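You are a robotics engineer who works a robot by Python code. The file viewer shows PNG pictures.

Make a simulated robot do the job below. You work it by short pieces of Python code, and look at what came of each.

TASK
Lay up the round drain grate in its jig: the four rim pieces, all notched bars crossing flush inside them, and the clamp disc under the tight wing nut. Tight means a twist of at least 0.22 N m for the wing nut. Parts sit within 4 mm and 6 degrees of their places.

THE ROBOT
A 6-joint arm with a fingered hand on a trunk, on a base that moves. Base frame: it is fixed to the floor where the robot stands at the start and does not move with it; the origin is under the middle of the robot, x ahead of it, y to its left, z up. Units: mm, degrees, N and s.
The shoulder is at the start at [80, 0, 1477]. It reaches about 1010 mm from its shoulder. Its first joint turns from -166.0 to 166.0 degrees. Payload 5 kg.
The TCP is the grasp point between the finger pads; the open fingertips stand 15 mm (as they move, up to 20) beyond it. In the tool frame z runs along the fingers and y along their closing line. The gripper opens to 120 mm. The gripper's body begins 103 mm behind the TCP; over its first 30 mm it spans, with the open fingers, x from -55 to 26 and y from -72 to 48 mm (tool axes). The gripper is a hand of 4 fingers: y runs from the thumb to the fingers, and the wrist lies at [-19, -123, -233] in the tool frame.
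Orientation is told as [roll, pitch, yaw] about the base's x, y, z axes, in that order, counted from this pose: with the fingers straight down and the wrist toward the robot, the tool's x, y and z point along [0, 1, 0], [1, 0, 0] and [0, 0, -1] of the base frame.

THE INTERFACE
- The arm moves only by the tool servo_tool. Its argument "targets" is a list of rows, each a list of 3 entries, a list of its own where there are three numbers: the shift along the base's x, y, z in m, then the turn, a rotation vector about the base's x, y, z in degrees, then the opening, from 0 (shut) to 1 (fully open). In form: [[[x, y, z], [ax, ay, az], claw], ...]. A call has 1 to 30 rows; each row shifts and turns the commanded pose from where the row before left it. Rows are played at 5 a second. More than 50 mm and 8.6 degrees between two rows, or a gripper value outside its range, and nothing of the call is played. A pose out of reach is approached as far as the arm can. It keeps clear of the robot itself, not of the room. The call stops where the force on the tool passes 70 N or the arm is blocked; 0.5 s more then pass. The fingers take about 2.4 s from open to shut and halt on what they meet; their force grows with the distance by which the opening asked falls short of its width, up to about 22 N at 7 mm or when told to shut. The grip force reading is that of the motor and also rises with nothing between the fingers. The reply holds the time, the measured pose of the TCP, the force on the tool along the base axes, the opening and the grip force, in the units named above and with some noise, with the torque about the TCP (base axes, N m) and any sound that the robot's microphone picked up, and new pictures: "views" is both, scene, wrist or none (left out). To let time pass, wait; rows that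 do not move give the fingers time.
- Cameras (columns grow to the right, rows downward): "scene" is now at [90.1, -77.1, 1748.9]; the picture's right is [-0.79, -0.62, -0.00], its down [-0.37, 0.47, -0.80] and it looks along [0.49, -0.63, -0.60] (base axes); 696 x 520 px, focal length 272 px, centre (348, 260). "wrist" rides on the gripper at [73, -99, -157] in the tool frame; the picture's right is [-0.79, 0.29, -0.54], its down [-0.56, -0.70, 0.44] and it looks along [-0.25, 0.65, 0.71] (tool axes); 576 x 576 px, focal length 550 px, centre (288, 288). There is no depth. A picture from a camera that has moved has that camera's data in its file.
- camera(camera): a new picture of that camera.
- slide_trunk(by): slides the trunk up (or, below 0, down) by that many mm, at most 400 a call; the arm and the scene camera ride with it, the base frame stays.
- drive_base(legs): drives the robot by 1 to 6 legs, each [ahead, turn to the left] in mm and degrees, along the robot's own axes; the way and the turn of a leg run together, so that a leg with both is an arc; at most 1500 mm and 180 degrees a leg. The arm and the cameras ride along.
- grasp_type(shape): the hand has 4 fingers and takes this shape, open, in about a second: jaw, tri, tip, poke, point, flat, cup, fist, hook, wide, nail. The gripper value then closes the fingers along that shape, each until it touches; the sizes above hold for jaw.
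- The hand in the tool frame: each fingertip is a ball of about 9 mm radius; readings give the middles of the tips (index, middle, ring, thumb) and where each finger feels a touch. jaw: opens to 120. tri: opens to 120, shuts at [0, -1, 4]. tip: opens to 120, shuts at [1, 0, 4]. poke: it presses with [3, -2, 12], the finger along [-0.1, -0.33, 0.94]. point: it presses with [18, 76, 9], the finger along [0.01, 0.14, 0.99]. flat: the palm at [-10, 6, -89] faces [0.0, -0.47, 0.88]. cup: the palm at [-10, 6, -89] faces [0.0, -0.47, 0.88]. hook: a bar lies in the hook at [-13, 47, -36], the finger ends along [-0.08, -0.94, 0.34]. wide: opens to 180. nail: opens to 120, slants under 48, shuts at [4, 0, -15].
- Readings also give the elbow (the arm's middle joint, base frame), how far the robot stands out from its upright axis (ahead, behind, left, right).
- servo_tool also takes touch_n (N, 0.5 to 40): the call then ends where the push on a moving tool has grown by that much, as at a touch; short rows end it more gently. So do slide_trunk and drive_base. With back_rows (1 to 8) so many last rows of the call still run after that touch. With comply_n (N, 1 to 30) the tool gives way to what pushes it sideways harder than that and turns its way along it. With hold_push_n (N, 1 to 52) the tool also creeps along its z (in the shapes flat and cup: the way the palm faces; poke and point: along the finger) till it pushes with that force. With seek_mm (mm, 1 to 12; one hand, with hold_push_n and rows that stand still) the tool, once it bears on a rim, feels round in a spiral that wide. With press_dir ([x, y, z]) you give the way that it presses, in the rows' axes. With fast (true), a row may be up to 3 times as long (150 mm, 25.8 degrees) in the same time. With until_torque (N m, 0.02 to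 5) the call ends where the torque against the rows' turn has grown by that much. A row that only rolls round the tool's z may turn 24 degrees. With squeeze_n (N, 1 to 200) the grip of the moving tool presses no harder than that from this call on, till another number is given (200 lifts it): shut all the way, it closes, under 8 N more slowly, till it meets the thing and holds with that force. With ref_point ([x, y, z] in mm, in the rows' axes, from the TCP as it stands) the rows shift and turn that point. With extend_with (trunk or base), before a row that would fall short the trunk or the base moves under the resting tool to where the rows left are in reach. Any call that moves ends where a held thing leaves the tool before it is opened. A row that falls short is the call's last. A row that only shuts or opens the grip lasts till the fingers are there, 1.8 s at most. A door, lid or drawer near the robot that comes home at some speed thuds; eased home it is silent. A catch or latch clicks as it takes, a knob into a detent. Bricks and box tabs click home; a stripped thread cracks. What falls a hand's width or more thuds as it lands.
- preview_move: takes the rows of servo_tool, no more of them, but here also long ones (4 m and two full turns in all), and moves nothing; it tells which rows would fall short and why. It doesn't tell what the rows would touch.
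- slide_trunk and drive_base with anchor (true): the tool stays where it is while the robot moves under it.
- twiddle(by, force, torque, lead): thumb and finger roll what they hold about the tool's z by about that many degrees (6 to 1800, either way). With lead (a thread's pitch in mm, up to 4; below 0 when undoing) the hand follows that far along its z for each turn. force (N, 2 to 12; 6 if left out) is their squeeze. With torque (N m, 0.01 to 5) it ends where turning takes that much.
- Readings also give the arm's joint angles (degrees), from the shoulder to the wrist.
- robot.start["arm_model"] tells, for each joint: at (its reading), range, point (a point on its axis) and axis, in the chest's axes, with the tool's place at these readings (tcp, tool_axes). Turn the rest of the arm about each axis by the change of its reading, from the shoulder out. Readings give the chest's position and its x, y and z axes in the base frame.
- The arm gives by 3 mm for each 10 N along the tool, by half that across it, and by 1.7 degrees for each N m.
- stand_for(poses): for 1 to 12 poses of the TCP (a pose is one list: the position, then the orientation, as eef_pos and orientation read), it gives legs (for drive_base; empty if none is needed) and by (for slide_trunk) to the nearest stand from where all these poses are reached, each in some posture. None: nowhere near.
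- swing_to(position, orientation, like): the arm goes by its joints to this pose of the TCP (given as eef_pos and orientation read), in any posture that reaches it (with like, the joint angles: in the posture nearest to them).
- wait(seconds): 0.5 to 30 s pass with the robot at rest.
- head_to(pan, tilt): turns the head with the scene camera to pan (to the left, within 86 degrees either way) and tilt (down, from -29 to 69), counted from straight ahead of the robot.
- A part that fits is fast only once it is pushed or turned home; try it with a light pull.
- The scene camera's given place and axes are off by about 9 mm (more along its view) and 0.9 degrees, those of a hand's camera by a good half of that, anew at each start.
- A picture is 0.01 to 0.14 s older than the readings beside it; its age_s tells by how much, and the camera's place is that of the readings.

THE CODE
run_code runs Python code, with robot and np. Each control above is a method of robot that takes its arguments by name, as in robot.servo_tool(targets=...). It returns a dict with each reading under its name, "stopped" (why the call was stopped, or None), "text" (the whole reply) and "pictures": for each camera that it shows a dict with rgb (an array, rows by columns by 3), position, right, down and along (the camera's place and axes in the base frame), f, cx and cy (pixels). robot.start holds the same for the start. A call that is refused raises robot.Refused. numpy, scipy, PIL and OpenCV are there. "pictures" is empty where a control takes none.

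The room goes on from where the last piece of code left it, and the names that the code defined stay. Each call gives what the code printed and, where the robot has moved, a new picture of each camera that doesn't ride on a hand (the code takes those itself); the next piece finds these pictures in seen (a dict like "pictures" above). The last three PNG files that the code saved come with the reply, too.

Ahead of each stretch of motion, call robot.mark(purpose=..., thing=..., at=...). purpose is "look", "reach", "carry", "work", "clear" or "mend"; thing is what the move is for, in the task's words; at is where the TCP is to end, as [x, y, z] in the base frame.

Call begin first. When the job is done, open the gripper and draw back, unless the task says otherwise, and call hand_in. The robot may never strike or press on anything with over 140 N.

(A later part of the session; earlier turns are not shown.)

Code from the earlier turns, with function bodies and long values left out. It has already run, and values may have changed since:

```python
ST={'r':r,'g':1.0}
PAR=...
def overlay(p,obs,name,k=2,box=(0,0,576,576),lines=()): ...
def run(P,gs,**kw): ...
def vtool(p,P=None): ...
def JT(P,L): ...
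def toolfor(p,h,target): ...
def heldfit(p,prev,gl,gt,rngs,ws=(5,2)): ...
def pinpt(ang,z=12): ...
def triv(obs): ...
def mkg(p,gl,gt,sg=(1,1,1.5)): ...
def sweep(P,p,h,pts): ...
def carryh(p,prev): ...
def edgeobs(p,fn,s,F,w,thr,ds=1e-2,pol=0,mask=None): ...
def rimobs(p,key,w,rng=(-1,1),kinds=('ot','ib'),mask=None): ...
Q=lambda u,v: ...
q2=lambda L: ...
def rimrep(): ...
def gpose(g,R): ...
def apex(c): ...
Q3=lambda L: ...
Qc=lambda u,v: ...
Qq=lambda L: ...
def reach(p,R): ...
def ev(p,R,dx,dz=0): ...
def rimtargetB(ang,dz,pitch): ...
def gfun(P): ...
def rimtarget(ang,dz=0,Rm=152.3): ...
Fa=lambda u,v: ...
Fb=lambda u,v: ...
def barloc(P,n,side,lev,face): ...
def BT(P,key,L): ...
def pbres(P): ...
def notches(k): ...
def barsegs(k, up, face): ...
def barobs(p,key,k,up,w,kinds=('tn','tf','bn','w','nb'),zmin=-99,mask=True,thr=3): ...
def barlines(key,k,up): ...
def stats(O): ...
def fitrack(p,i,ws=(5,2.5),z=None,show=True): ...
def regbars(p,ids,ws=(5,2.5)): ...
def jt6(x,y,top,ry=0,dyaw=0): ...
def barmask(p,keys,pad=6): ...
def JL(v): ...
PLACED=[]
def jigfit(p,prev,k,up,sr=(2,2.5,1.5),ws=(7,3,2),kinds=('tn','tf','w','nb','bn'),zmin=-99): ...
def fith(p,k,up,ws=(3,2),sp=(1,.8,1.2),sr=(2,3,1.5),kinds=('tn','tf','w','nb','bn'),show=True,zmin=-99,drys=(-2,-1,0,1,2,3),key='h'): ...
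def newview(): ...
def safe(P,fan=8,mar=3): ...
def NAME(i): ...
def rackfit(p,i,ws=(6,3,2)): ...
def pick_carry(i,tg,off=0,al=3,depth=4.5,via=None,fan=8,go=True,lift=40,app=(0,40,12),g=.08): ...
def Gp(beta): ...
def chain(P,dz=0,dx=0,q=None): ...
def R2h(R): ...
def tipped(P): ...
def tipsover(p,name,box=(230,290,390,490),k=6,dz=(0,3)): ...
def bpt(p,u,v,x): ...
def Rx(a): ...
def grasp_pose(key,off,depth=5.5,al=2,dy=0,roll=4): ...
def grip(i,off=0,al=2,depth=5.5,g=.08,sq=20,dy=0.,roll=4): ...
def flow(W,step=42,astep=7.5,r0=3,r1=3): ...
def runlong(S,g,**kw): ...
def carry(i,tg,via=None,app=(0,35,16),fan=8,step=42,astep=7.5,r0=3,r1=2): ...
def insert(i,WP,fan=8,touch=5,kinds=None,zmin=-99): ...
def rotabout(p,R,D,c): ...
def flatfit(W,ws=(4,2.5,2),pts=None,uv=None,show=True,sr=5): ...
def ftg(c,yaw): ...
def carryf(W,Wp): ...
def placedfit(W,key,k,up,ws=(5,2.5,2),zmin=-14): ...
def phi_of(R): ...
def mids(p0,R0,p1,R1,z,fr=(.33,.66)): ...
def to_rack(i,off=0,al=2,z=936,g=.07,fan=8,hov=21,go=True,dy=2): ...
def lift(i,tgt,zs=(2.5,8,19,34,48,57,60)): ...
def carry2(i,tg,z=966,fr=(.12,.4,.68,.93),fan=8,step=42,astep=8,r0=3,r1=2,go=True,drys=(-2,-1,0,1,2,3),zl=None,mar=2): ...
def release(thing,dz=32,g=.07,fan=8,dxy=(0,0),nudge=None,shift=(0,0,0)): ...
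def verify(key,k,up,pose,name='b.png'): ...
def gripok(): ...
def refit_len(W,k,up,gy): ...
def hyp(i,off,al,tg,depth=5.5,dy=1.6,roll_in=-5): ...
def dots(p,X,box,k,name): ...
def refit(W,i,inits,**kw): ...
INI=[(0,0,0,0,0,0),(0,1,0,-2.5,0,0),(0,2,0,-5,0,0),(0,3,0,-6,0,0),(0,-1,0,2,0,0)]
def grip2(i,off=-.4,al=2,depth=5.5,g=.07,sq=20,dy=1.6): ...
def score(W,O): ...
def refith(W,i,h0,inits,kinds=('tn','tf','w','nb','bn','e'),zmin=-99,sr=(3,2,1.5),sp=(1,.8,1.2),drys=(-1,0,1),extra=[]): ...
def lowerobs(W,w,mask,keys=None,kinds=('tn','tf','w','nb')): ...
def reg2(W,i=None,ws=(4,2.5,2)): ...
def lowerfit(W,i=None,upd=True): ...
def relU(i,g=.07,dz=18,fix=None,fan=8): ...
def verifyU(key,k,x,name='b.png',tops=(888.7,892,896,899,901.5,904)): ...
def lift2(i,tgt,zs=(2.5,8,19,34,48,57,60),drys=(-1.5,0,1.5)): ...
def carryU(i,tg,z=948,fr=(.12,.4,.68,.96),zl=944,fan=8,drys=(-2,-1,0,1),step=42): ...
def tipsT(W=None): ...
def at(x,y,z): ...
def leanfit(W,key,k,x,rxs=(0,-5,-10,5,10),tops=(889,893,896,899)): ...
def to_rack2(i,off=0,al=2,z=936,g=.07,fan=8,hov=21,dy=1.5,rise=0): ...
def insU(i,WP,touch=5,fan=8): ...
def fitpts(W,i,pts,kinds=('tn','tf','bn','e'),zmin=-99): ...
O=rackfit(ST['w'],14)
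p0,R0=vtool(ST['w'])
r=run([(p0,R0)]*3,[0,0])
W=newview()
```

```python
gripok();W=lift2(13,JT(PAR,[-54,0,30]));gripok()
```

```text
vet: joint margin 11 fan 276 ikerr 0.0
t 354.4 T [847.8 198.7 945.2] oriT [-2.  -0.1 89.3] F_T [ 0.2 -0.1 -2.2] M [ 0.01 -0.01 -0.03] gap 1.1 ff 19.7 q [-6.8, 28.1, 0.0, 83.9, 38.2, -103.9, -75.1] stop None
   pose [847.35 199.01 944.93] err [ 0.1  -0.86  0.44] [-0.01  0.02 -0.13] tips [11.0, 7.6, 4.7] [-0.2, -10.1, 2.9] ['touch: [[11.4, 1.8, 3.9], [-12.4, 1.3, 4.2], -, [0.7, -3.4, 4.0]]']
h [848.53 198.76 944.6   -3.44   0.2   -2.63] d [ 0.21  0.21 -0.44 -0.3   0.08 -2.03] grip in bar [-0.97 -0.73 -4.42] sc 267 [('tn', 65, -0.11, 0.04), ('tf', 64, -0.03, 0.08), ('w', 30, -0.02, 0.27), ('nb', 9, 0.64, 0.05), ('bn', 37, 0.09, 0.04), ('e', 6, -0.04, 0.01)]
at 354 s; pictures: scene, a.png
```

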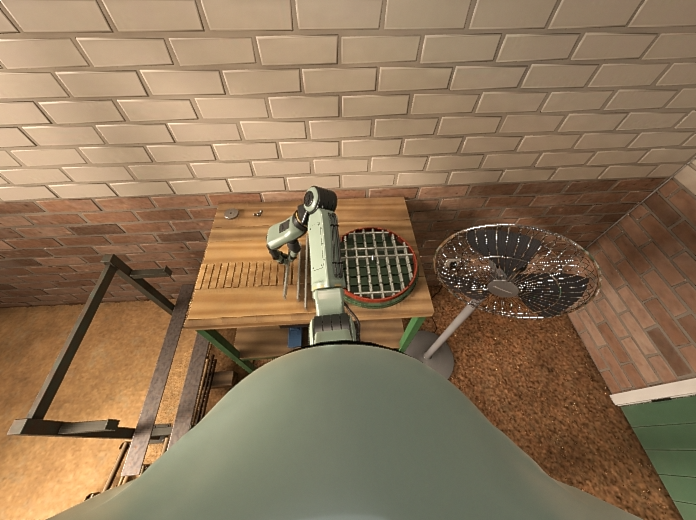

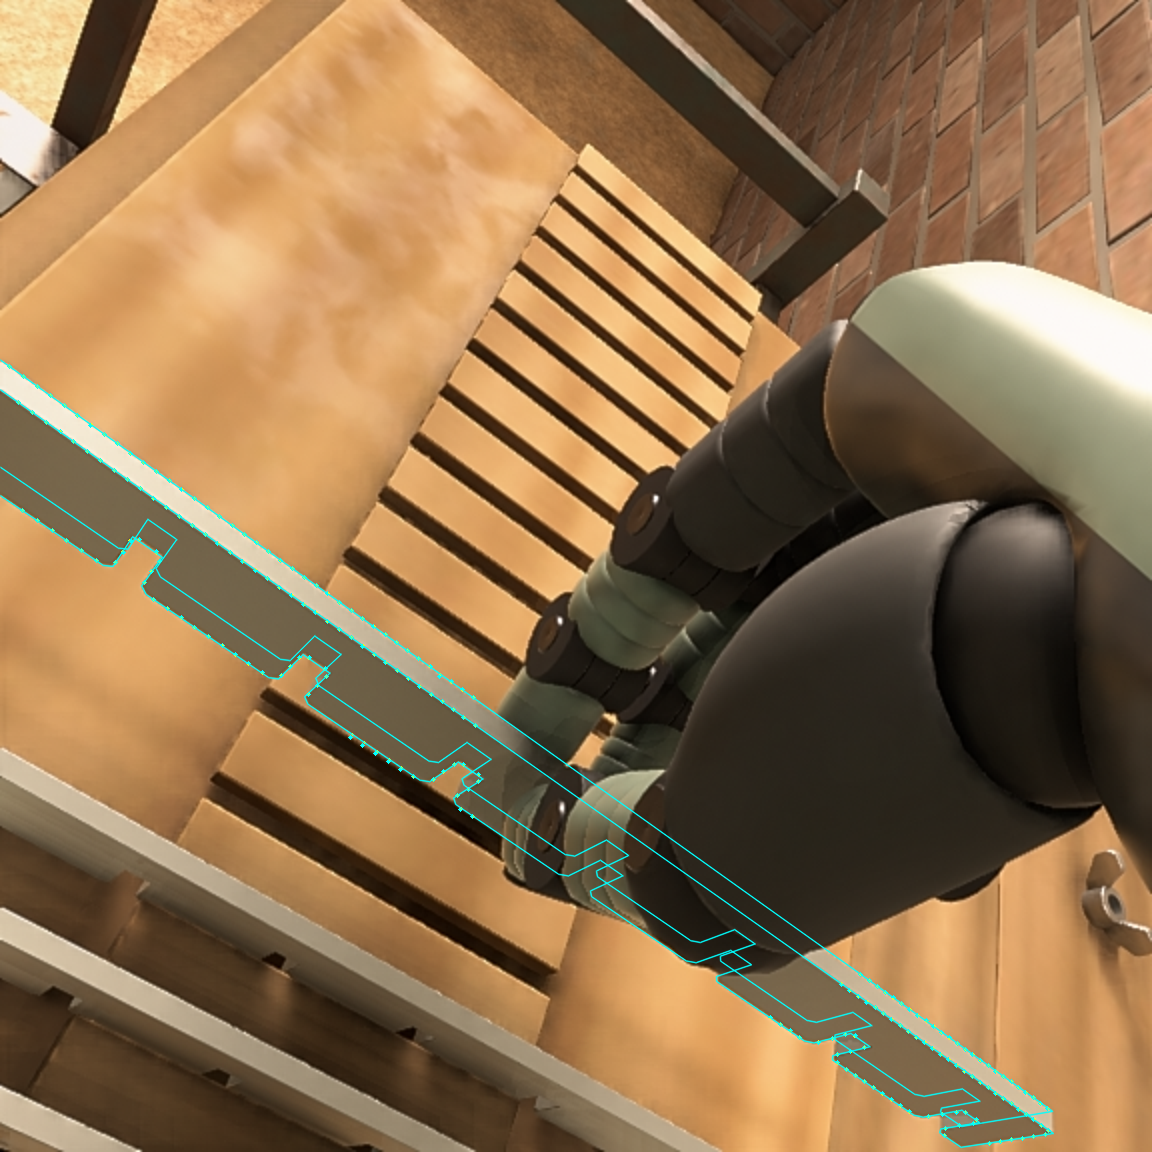

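```python
Wnut4=ST['w']
W=carryU(13,jt6(-53.5,0,921,.8,-90),z=947,zl=938,fr=(.12,.4,.76,.94),drys=(-1,0,1));gripok()
```

```text
vet: joint margin 11 fan 116 ikerr 0.0
15
t 357.7 T [808.2 -84.5 920.5] oriT [-1.7 -3.6  1.7] F_T [ 0.5  0.  -2.3] M [ 0.01 -0.01  0.03] gap 1.1 ff 20.2 q [18.1, 5.5, 0.0, 111.5, 14.3, -78.8, -22.3] stop None
   pose [807.93 -84.13 921.05] err [-0.    0.07 -0.31] [-0.18 -0.11  0.19] tips [11.0, 7.6, 4.7] [-0.5, -10.9, 3.7] ['touch: [[11.1, 2.4, 3.5], [-9.9, 0.2, 4.8], -, [-0.3, -4.1, 2.6]]']
reg [ 0.06  0.48 -0.19 -0.1   0.03 -0.03] [(30, -0.18), (28, -0.81)] [('L18', 'tn', 50, 0.2), ('L18', 'tf', 52, -0.3), ('L90', 'tn', 43, -0.1), ('L90', 'tf', 42, 0.6), ('R90', 'tn', 6, 0.5), ('R90', 'tf', 5, 0.6), ('R18', 'tn', 13, 0.3), ('R18', 'tf', 10, 0.2), ('L126', 'tn', 23, -0.2), ('L126', 'tf', 23, 0.3), ('R126', 'tn', 2, -0.9), ('R126', 'tf', 3, -0.1), ('L54', 'tn', 41, 0.1), ('L54', 'tf', 58, -1.0), ('R54', 'tn', 8, 1.1), ('R54', 'tf', 9, 1.2), ('U+54', 'tn', 51, -0.3), ('U+54', 'tf', 48, 0.2), ('U+18', 'tn', 52, 0.0), ('U+18', 'tf', 52, 0.5), ('U+126', 'tn', 32, -0.2), ('U+126', 'tf', 33, 0.4), ('U-126', 'tn', 13, 0.2), ('U-126', 'tf', 18, 0.1)]
h [806.98 -84.78 919.94  -0.04   0.41 -89.72] d [-0.83  0.06 -0.57 -0.12 -0.1   0.51] grip in bar [-0.92  0.12 -3.85] sc 236 [('tn', 65, -0.19, 0.08), ('tf', 64, 0.11, 0.1), ('w', 27, 0.05, 0.45), ('nb', 10, 0.65, 0.2), ('bn', 39, -0.03, 0.09), ('e', 7, -0.29, 0.08)]
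in jig [-54.28   0.61 919.94  -0.04   0.41 -89.34]
at 358 s; pictures: scene, a.png
```

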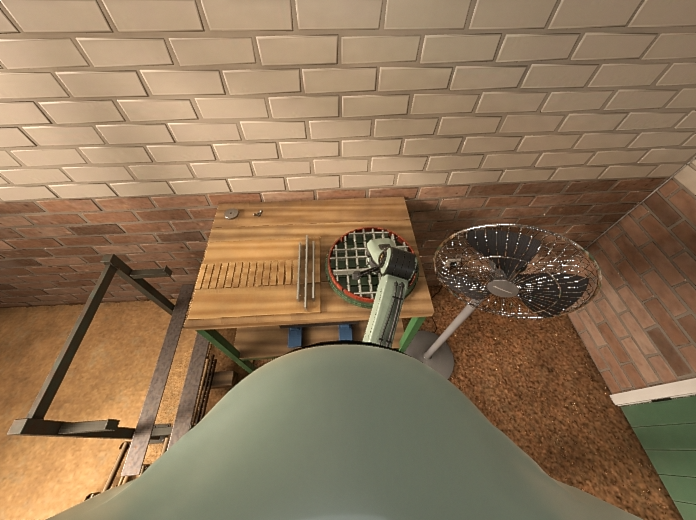

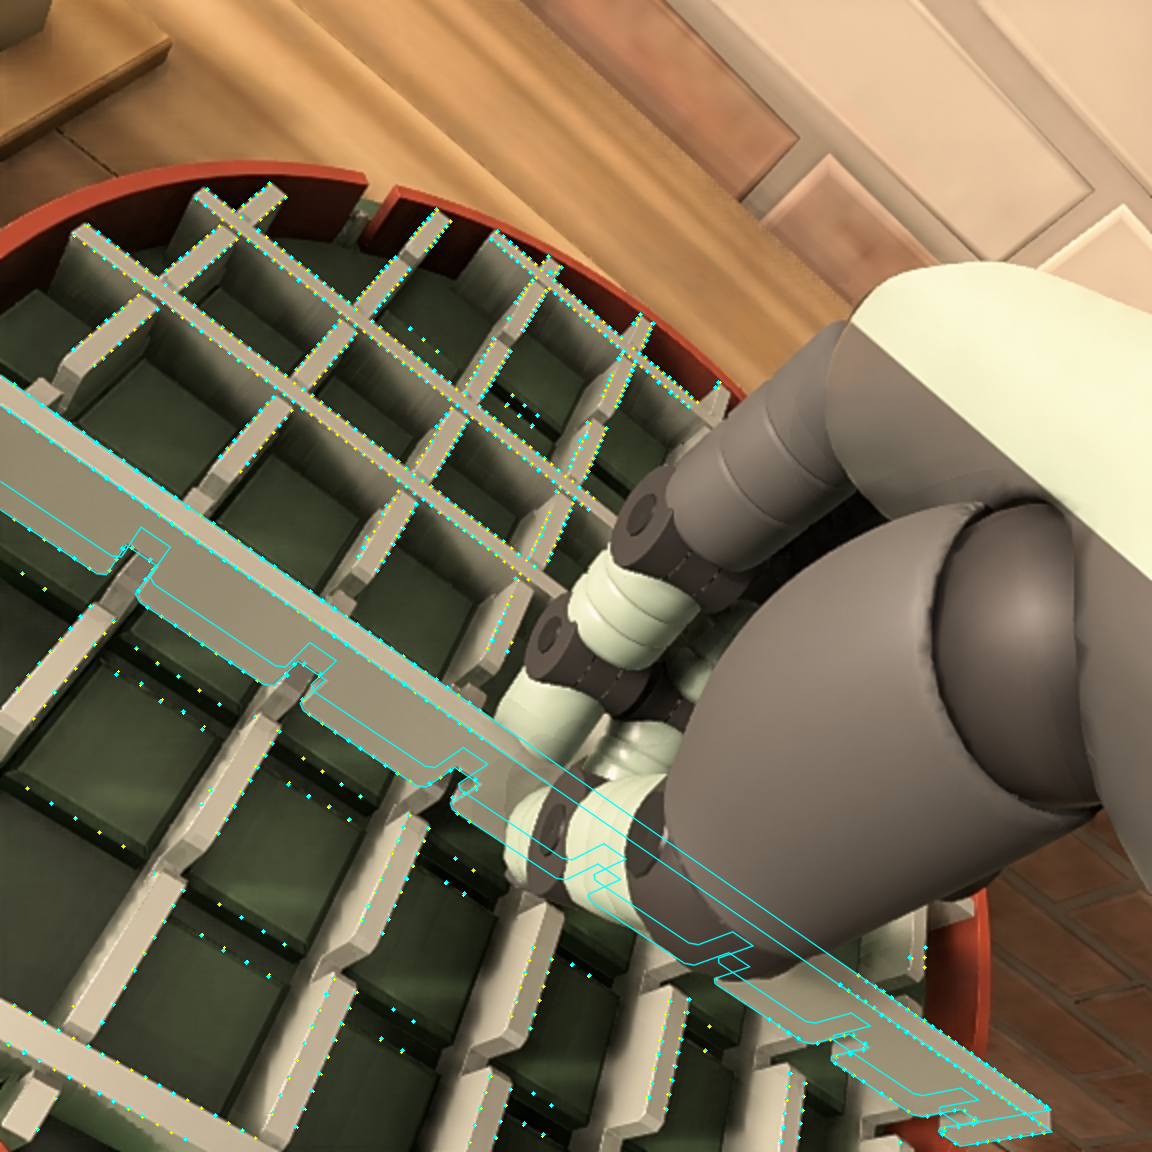

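```python
W=insU(13,[(-53.5,.3,917,1.2),(-53.6,.3,914,1.2),(-53.7,-.9,913,.8),(-53.9,-.7,911,.1),(-54.1,-.2,908,0),(-54.1,-.15,904.5,0),(-54.1,-.15,902,0)])
```

```text
vet: joint margin 35 fan 115 ikerr 0.0
t 359.6 T [810.1 -85.  904. ] oriT [-2.1 -3.6  1.1] F_T [-0.6 -1.7  0.3] M [ 0.02 -0.03  0.01] gap 0.2 ff 20.0 q [17.6, 4.6, 0.0, 109.5, 13.3, -75.8, -22.2] stop None
   pose [809.45 -84.36 903.55] err [1.29 0.06 0.64] [ 0.05  0.11 -0.01] tips [10.5, 8.1, 3.8] [-0.2, -11.4, 3.3] ['touch: [[12.0, 2.5, 6.2], [-9.5, 1.2, 4.5], -, [-0.8, -3.7, 3.5]]']
reg [-0.93  0.05 -0.17 -0.04 -0.   -0.03] [(29, -0.19), (16, -0.82)] [('L18', 'tn', 44, 1.1), ('L18', 'tf', 37, 0.3), ('L90', 'tn', 43, -0.4), ('L90', 'tf', 44, 0.3), ('R90', 'tn', 4, 0.3), ('R90', 'tf', 3, 0.5), ('R18', 'tn', 11, 0.1), ('R18', 'tf', 9, -0.1), ('L126', 'tn', 27, -0.5), ('L126', 'tf', 27, -0.1), ('R126', 'tn', 5, -0.3), ('R126', 'tf', 7, 0.0), ('L54', 'tn', 50, 0.5), ('L54', 'tf', 59, -0.4), ('R54', 'tn', 5, 0.9), ('R54', 'tf', 5, 1.0), ('U+54', 'tn', 50, -0.1), ('U+54', 'tf', 50, 0.4), ('U+18', 'tn', 52, 0.1), ('U+18', 'tf', 52, 0.6), ('U+126', 'tn', 34, -0.0), ('U+126', 'tf', 35, 0.5), ('U-126', 'tn', 15, 0.1), ('U-126', 'tf', 21, -0.0)]
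h [806.86 -85.01 902.41   2.47   0.04 -91.91] d [-0.64  0.42 -0.07  2.58  0.03 -1.49] grip in bar [-0.53  0.58 -3.81] sc 162 [('tn', 65, -0.08, 0.08), ('tf', 65, 0.03, 0.08), ('w', 7, -0.05, 0.19), ('nb', 8, 0.2, 0.18)]
in jig [-54.39   0.37 902.41   2.47   0.04 -91.53]
at 360 s; pictures: scene, a.png
```

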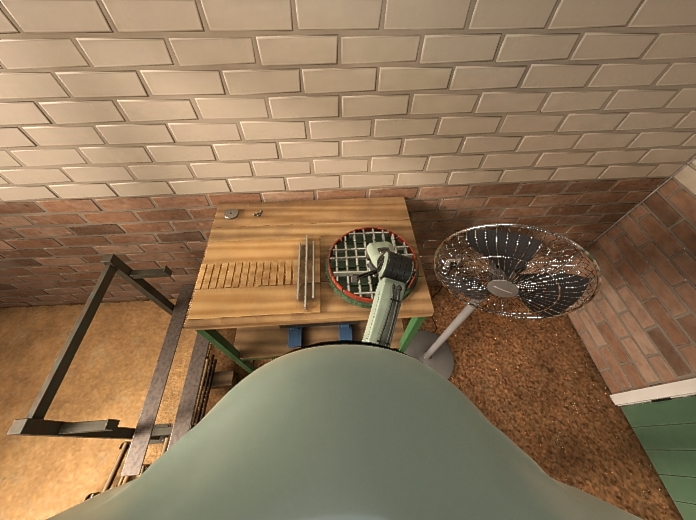

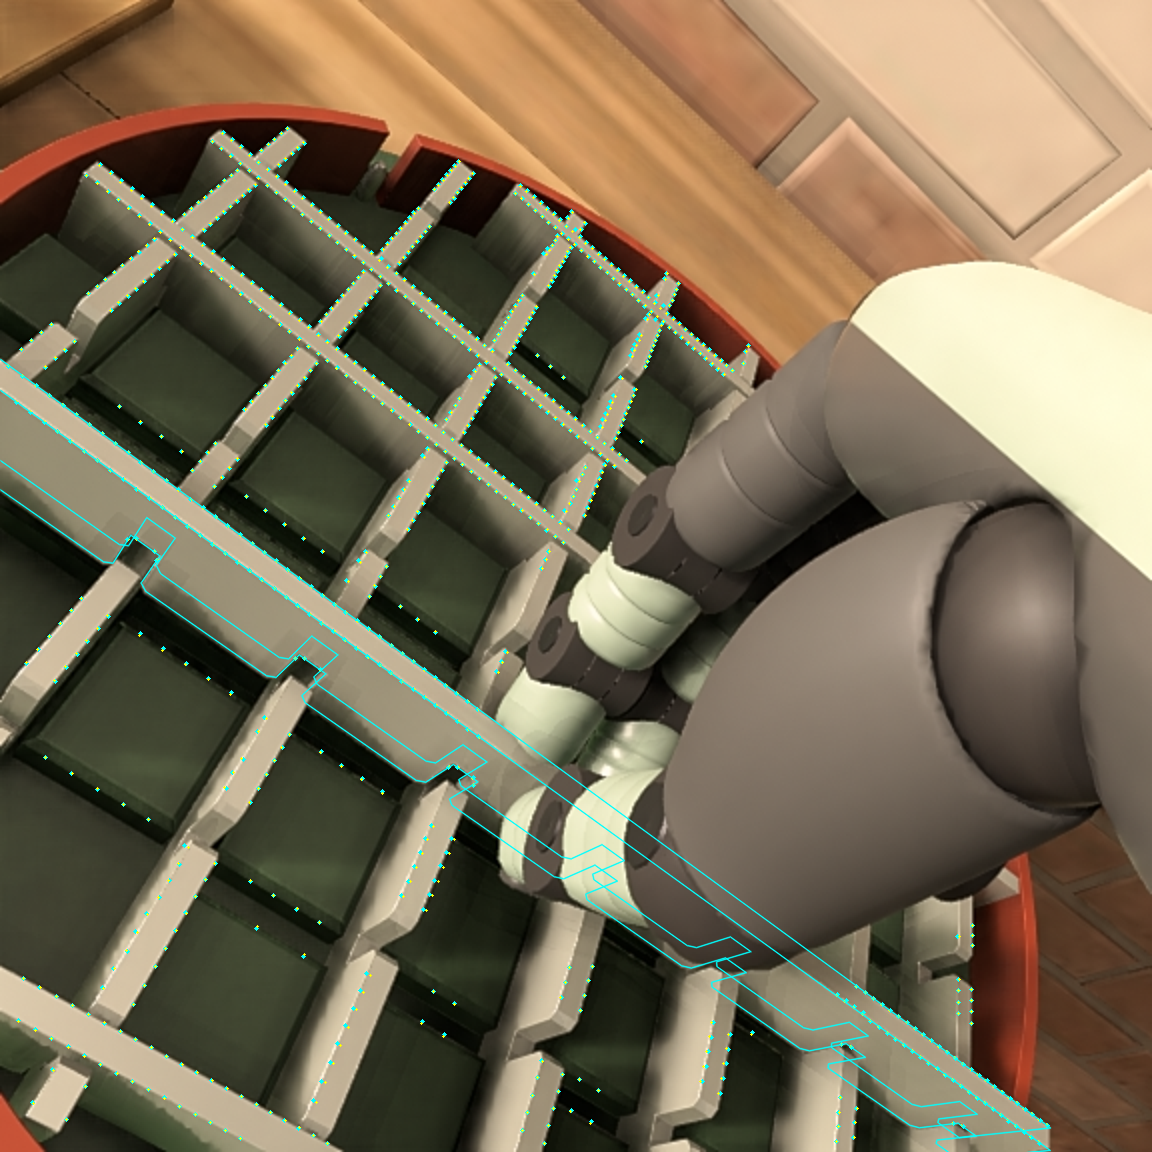

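```python
Wp=ST['w'];h=PAR['h'].copy()
P=[vtool(Wp),toolfor(Wp,h,jt6(-54.1,-.1,903,0,-90.1)+[0,0,0,1,0,0])]
r=run(P,[0]);W=newview();carryh(W,Wp);reg2(W,13);PAR['h']=h;carryh(W,Wp)
O=refith(W,13,PAR['h'].copy(),[(0,0,0,0,0,yw) for yw in(0,-1,1)],drys=(-1,0,1),sr=(1,1,.8),sp=(.5,.4,.4),kinds=('tn','tf','w','nb','e'),zmin=-16);print(JL(PAR['h']))
```

```text
t 360.2 T [810.1 -85.2 904.2] oriT [-2.  -2.   2.6] F_T [ 0.5 -0.6 -0.1] M [ 0.05 -0.02  0.  ] gap 0.2 ff 20.1 q [17.9, 5.8, 0.0, 108.8, 14.0, -77.9, -23.5] stop None
   pose [809.2  -84.84 904.28] err [ 0.38 -0.1   0.34] [0.17 0.03 0.09] tips [10.5, 8.1, 3.8] [-0.2, -11.4, 3.3] ['touch: [[12.0, 3.7, 7.0], [-10.0, 1.5, 3.8], -, [0.7, -4.5, 3.8]]']
reg [-0.58  0.44 -0.74 -0.03 -0.01 -0.01] [(28, -0.19), (24, -0.91)] [('L18', 'tn', 40, 0.5), ('L18', 'tf', 39, -0.1), ('L90', 'tn', 45, -0.1), ('L90', 'tf', 44, 0.5), ('R90', 'tn', 3, 0.2), ('R90', 'tf', 2, 0.4), ('R18', 'tn', 9, 0.2), ('R18', 'tf', 9, 0.1), ('L126', 'tn', 28, -0.3), ('L126', 'tf', 28, 0.2), ('R126', 'tn', 6, -1.2), ('R126', 'tf', 9, -0.0), ('L54', 'tn', 48, -0.0), ('L54', 'tf', 59, -0.9), ('R54', 'tn', 5, 1.3), ('R54', 'tf', 5, 1.3), ('U+54', 'tn', 49, -0.3), ('U+54', 'tf', 48, 0.2), ('U+18', 'tn', 53, -0.0), ('U+18', 'tf', 51, 0.5), ('U+126', 'tn', 31, -0.2), ('U+126', 'tf', 33, 0.4), ('U-126', 'tn', 17, 0.1), ('U-126', 'tf', 22, 0.1)]
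h [806.83 -85.08 902.76   1.31  -0.14 -91.16] d [-0.12  0.07  0.15  0.33 -0.28 -0.75] grip in bar [-0.49  0.66 -3.97] sc 164 [('tn', 65, -0.07, 0.08), ('tf', 66, 0.06, 0.09), ('w', 9, -0.07, 0.41), ('nb', 9, 0.13, 0.15)]
[-54.42   0.3  902.76   1.31  -0.14 -90.78]
at 360 s; pictures: scene, a.png
```

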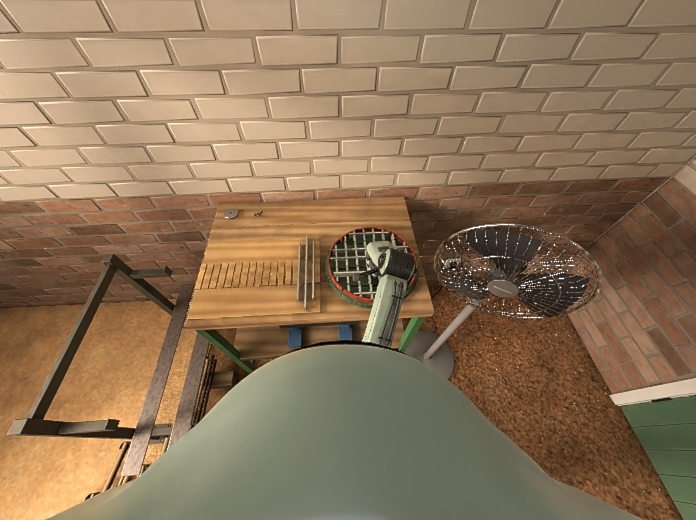

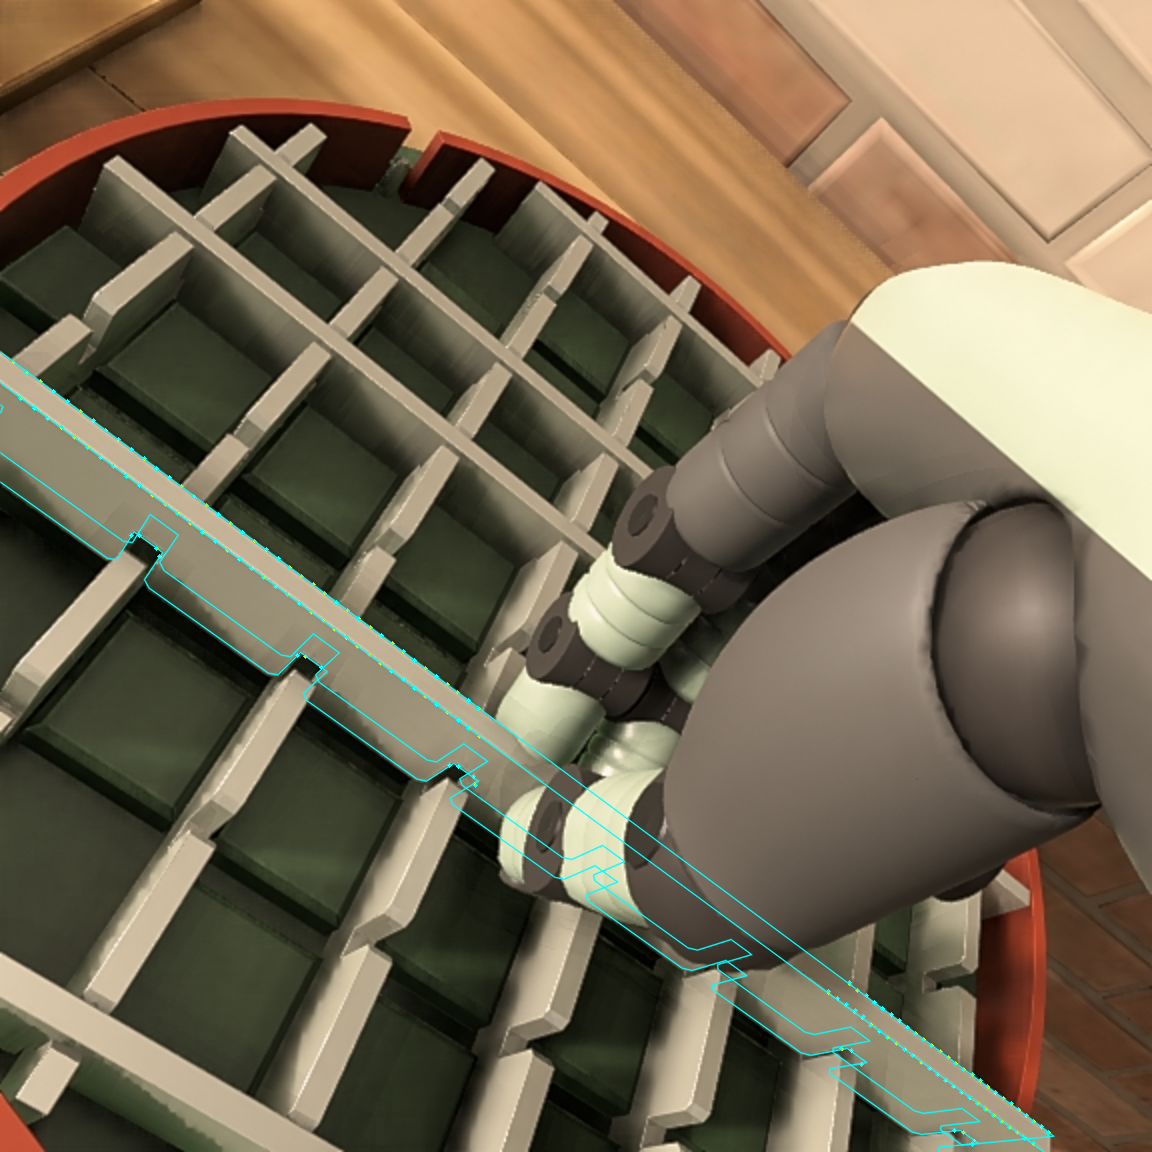

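```python
Wp=ST['w'];h=PAR['h'].copy()
P=[vtool(Wp),toolfor(Wp,h,jt6(-53.9,-.2,902.8,0,-89.7)+[0,0,0,.8,0,0])]
r=run(P,[0]);W=newview();carryh(W,Wp);reg2(W,13);PAR['h']=h;carryh(W,Wp)
O=refith(W,13,PAR['h'].copy(),[(0,0,0,0,0,yw) for yw in(0,-1,1)],drys=(-1,0,1),sr=(1,1,.8),sp=(.5,.4,.4),kinds=('tn','tf','w','nb','e'),zmin=-16);print(JL(PAR['h']))
```

```text
t 360.7 T [810.7 -86.5 902.9] oriT [-1.6 -1.5  3.6] F_T [-0.2  0.5  1.2] M [ 0.1  -0.03  0.01] gap 0.2 ff 20.2 q [18.2, 6.3, 0.0, 108.2, 14.8, -78.7, -24.6] stop None
   pose [809.98 -85.7  903.53] err [ 0.85 -0.82 -0.04] [ 0.12 -0.03 -0.05] tips [10.5, 8.1, 3.8] [-0.2, -11.4, 3.3] ['touch: [[11.5, 3.7, 7.4], [-9.7, 0.9, 3.6], -, [-0.1, -3.7, 4.4]]']
reg [-0.84  0.57 -0.08 -0.1  -0.04 -0.1 ] [(28, -0.21), (19, -0.98)] [('L18', 'tn', 40, -0.5), ('L18', 'tf', 38, -0.9), ('L90', 'tn', 44, 0.1), ('L90', 'tf', 44, 0.7), ('R90', 'tn', 3, 0.3), ('R90', 'tf', 3, 0.6), ('R18', 'tn', 8, 0.5), ('R18', 'tf', 9, 0.4), ('L126', 'tn', 28, -0.1), ('L126', 'tf', 28, 0.4), ('R126', 'tn', 8, -0.2), ('R126', 'tf', 10, -0.1), ('L54', 'tn', 43, 0.0), ('L54', 'tf', 59, -0.7), ('R54', 'tn', 6, 1.0), ('R54', 'tf', 6, 1.0), ('U+54', 'tn', 49, -0.3), ('U+54', 'tf', 48, 0.2), ('U+18', 'tn', 55, -0.0), ('U+18', 'tf', 52, 0.5), ('U+126', 'tn', 32, -0.3), ('U+126', 'tf', 32, 0.3), ('U-126', 'tn', 16, 0.4), ('U-126', 'tf', 21, 0.3)]
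h [807.25 -85.86 902.8    1.15   0.48 -89.98] d [-0.1  -0.03  0.12  0.29  0.45  0.25] grip in bar [-0.48  0.75 -4.1 ] sc 171 [('tn', 65, -0.03, 0.1), ('tf', 66, 0.03, 0.05), ('w', 9, -0.08, 0.28), ('nb', 9, 0.09, 0.13)]
[-53.99  -0.47 902.8    1.15   0.48 -89.6 ]
at 361 s; pictures: scene, a.png
```

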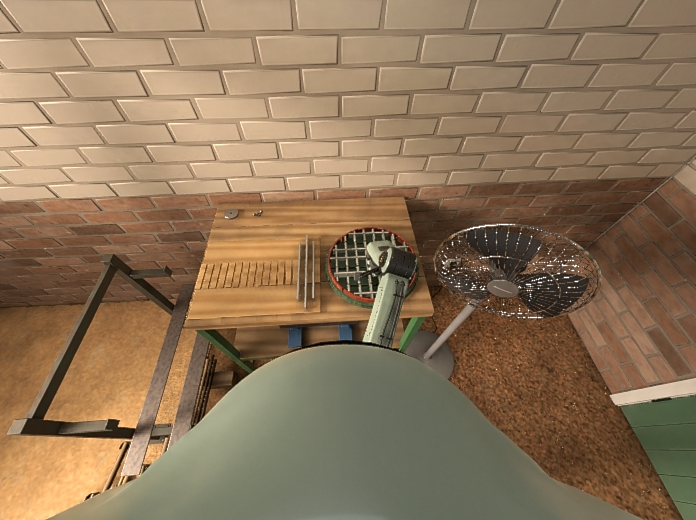

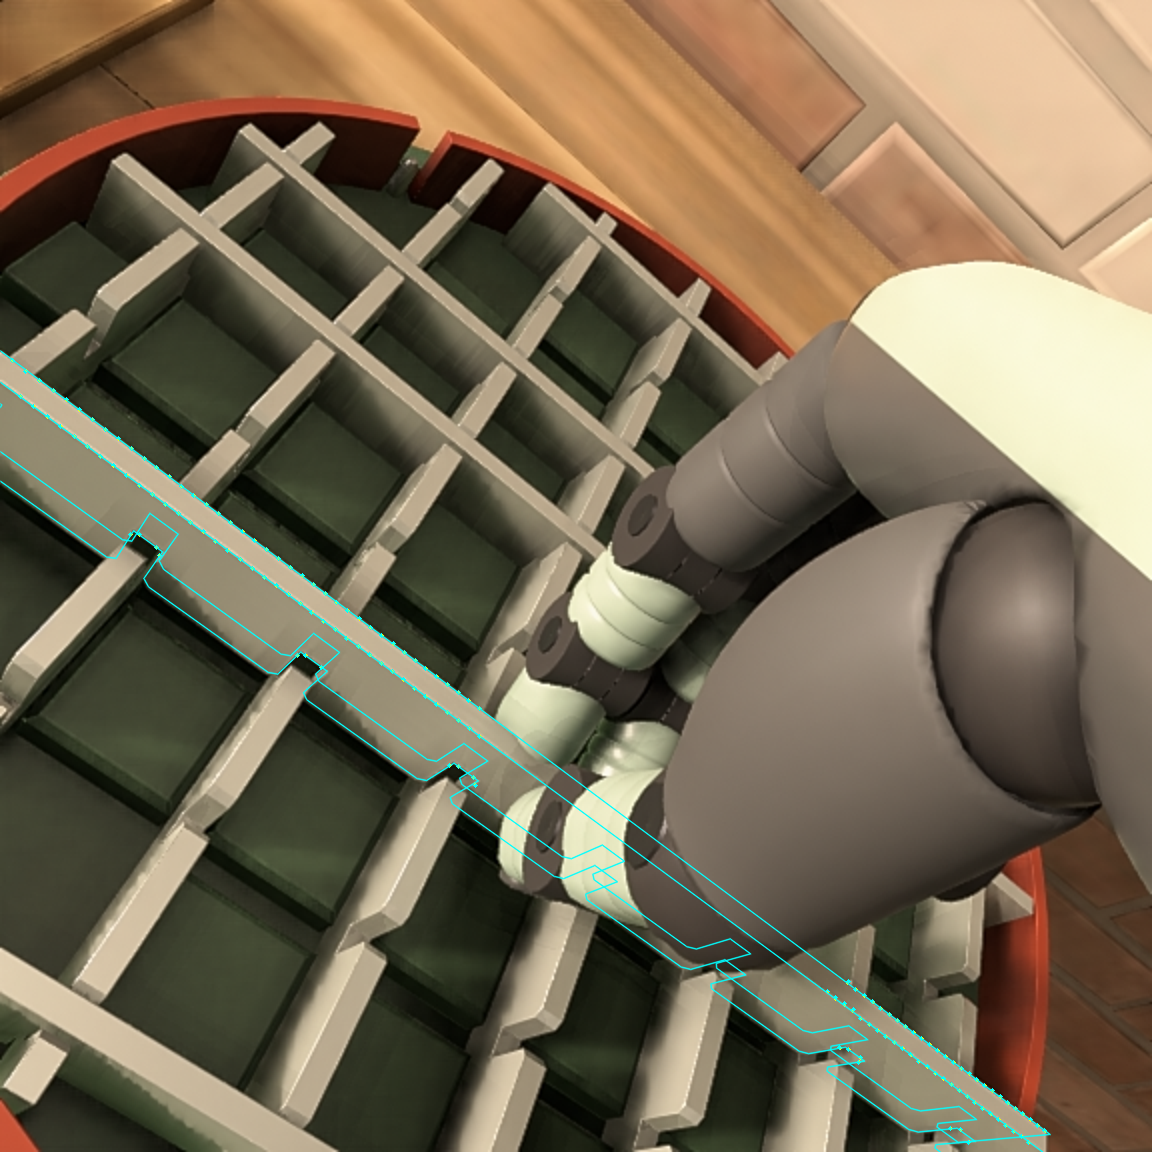

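```python
r=relU(13,dz=17,fix=jt6(-54.05,-.25,902.9,.2,-89.9)+[0,0,0,1,0,0])
W=verifyU('U-54',54,-54)
```

```text
vet: joint margin 34 fan 113 ikerr 0.0
t 362.7 T [809.5 -86.1 920.3] oriT [-2.3 -1.5  3.6] F_T [ 0.2 -0.  -0.6] M [-0.01  0.01 -0.02] gap 9.0 ff 0.1 q [18.0, 7.1, 0.0, 110.3, 14.2, -81.3, -23.9] stop None
   pose [809.28 -85.71 920.53] err [ 0.19 -0.8  -0.01] [-0.17 -0.1   0.41] tips [11.3, 13.6, 4.7] [0.1, -13.7, 3.7] []
reg [-0.32  0.16 -0.23 -0.05 -0.03 -0.03] [(29, -0.2), (26, -0.49)] [('L18', 'tn', 50, 0.4), ('L18', 'tf', 53, -0.1), ('L90', 'tn', 46, -0.0), ('L90', 'tf', 45, 0.6), ('R90', 'tn', 1, 0.3), ('R90', 'tf', 1, 0.8), ('R18', 'tn', 9, 0.1), ('R18', 'tf', 8, 0.2), ('L126', 'tn', 30, -0.2), ('L126', 'tf', 28, 0.2), ('R126', 'tn', 8, -0.3), ('R126', 'tf', 10, -0.2), ('L54', 'tn', 49, -0.1), ('L54', 'tf', 61, -0.8), ('R54', 'tn', 4, 1.2), ('R54', 'tf', 4, 1.2), ('U+54', 'tn', 50, -0.2), ('U+54', 'tf', 48, 0.2), ('U+18', 'tn', 53, 0.0), ('U+18', 'tf', 52, 0.5), ('U+126', 'tn', 31, -0.2), ('U+126', 'tf', 31, 0.4), ('U-126', 'tn', 13, 0.3), ('U-126', 'tf', 19, 0.2)]
U-54 [-54.04  -0.   888.02   0.3    0.21 -89.99] sc 123 [('tn', 69, -0.07, 0.09), ('tf', 68, 0.2, 0.1)]
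at 363 s; pictures: scene, b.png
```

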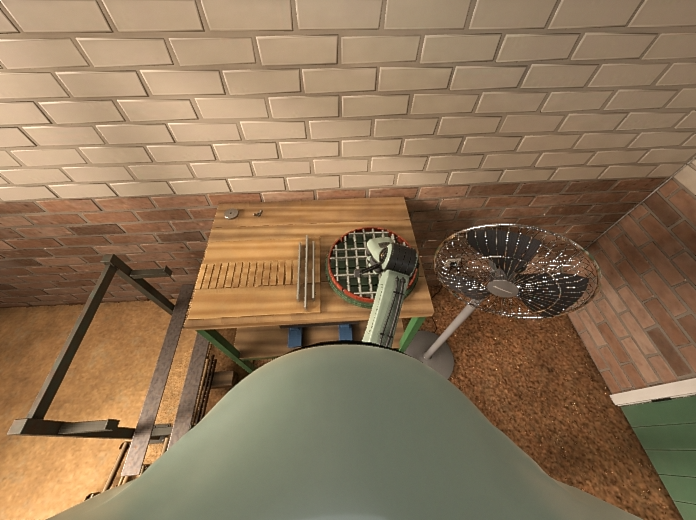

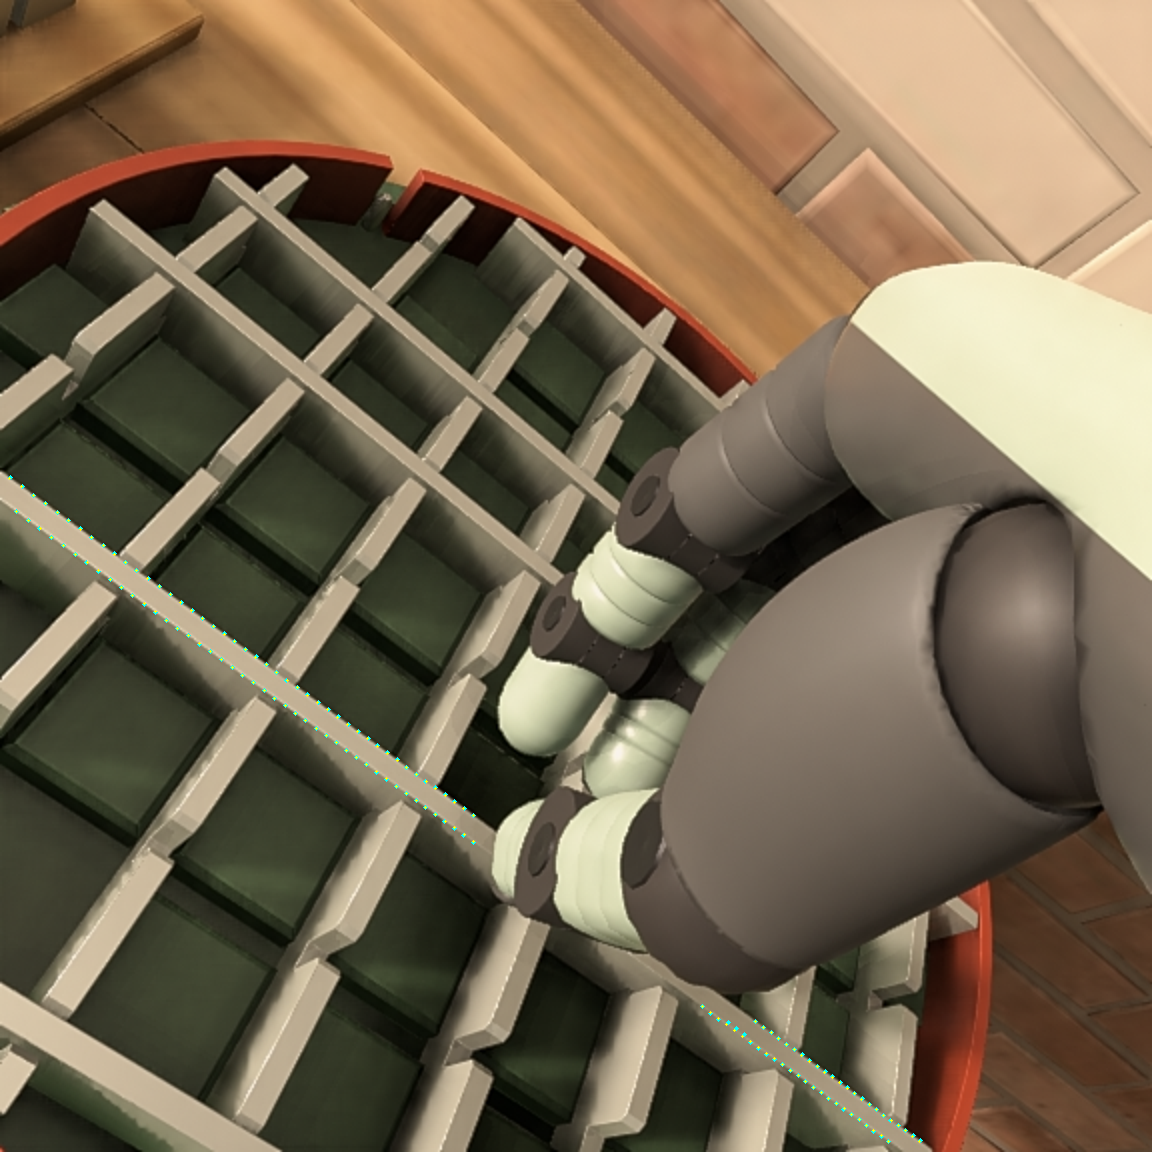

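```python
PLACED.append(('U-54',54));PAR['U-54']=jt6(-54.2,0,888.3,0,-90);PAR['R54']=jt6(.3,-54.1,888.6,0,180)
W=to_rack2(14,off=1,z=928,dy=1.3)
```

```text
vet: joint margin 14 fan 115 ikerr 0.0
13
t 365.6 T [849.1 174.9 903.9] oriT [-2.   0.3 89.1] F_T [-0.2  0.1  0.5] M [-0.03 -0.02  0.02] gap 8.9 ff 0.0 q [-4.5, 26.9, 0.0, 79.2, 37.3, -100.4, -80.5] stop None
   pose [849.   175.04 904.41] err [-0.04  0.48 -0.13] [-0.31 -0.05 -0.52] tips [11.8, 12.5, 3.6] [0.1, -13.7, 3.7] []
b14 [847.86 171.69 884.29   0.22   0.02  -0.37] d [-0.33 -0.35 -0.04 -0.02  0.02  0.  ] sc 180 [('tn', 56, -0.04, 0.08), ('tf', 55, -0.04, 0.11), ('e', 6, -0.16, 0.05), ('w', 16, 0.16, 0.35), ('nb', 8, 0.18, 0.17)]
at 366 s; pictures: scene, a.png
```

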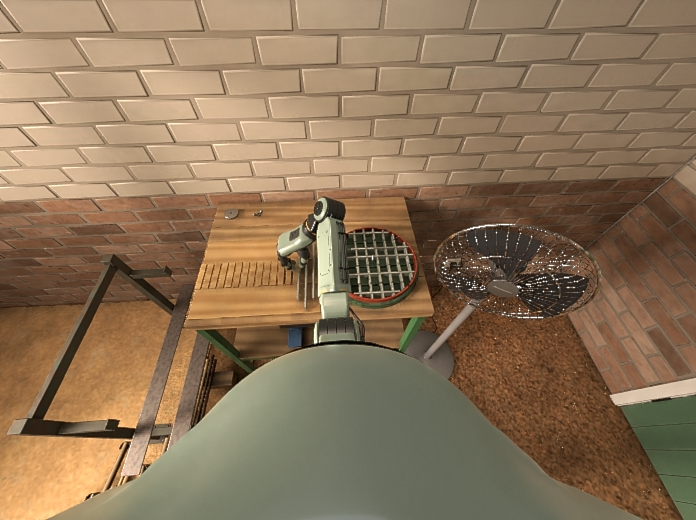

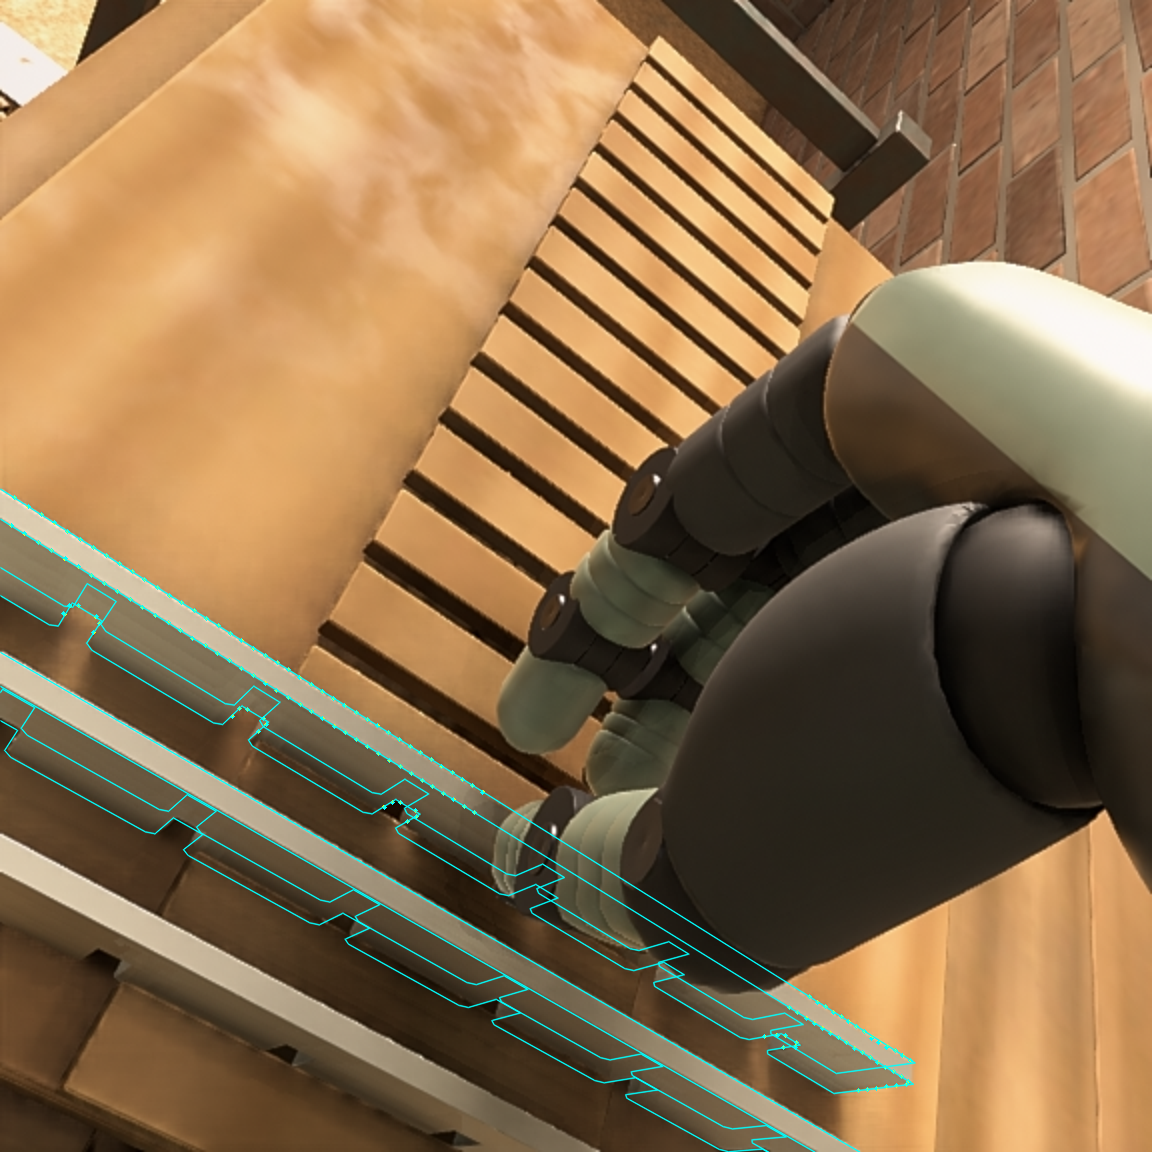

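```python
def grip3(i,off=1,al=2,depth=5.5,g=.07,sq=20,dy=1.):
    W0=ST['w'];key='b%d'%i;p0,R0=vtool(W0)
    pg,Rg=grasp_pose(key,off,depth,al,dy,0)
    A=[(p0,R0),(pg+[0,0,13],Rg),(pg+[0,0,5],Rg),(pg+[0,0,1],Rg),(pg,Rg),(pg,Rg),(pg,Rg)]
    safe(A)
    r=run(A,[g,g,g,g,0,0],squeeze_n=sq)
    Wg=newview();print(r['fingertips'])
    refit(Wg,i,INI);return Wg
W=grip3(14,off=1.,dy=1.,depth=5.3);gripok()
W=lift2(14,JT(PAR,[90,0,30]));gripok()
```

```text
vet: joint margin 15 fan 255 ikerr 0.0
t 367.7 T [847.8 174.1 883.3] oriT [-2.  -0.2 89.6] F_T [ 0.7 -0.7  0.3] M [-0.   -0.02  0.02] gap 0.3 ff 20.3 q [-4.2, 26.4, 0.0, 76.3, 37.6, -98.1, -83.1] stop None
   pose [847.65 174.34 883.87] err [-1.06  0.44  0.17] [ 0.21 -0.05 -0.02] tips [11.0, 9.5, 4.2] [0.2, -9.5, 3.4] ['mean force: [-0.34, 0.14, 0.33]', 'touch: [[10.8, 1.8, 3.9], [-10.9, 3.4, 4.0], -, [-0.3, -1.5, 4.3]]']
[[11.0, 9.5, 4.2], [-11.3, 8.9, 4.9], [-33.0, -8.8, -69.3], [0.2, -9.5, 3.4]]
h [847.37 175.09 884.13  -6.05   0.24  -0.25] d [-0.49  3.39 -0.17 -6.28  0.22  0.12] grip in bar [ 0.47 -1.39 -5.13] sc 165 [('tn', 53, -0.01, 0.07), ('tf', 50, -0.16, 0.09), ('e', 6, -0.19, 0.05), ('w', 16, 0.08, 0.28), ('nb', 7, 0.33, 0.15)]
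vet: joint margin 10 fan 254 ikerr 0.0
t 369.5 T [849.2 174.2 944.8] oriT [-2.  -0.2 89.6] F_T [ 0.1  0.3 -2.9] M [-0.03 -0.01  0.01] gap 0.2 ff 20.4 q [-4.2, 28.1, 0.0, 83.7, 38.8, -105.2, -77.3] stop None
   pose [848.64 174.26 944.52] err [ 0.99 -0.08  0.65] [-0.01 -0.03 -0.  ] tips [11.0, 9.5, 4.2] [0.2, -9.5, 3.4] ['touch: [[11.2, 2.8, 4.2], [-10.9, 2.9, 4.7], -, [-0.4, -1.2, 2.9]]']
h [848.49 175.32 944.04  -5.42   0.24  -0.78] d [ 0.14  0.31 -0.74  0.65  0.03 -0.52] grip in bar [ 0.36 -1.83 -4.41] sc 229 [('tn', 53, -0.06, 0.03), ('tf', 51, -0.02, 0.08), ('w', 24, 0.06, 0.35), ('nb', 8, 0.66, 0.06), ('bn', 36, 0.08, 0.15), ('e', 9, -0.04, 0.05)]
at 370 s; pictures: scene, a.png
```

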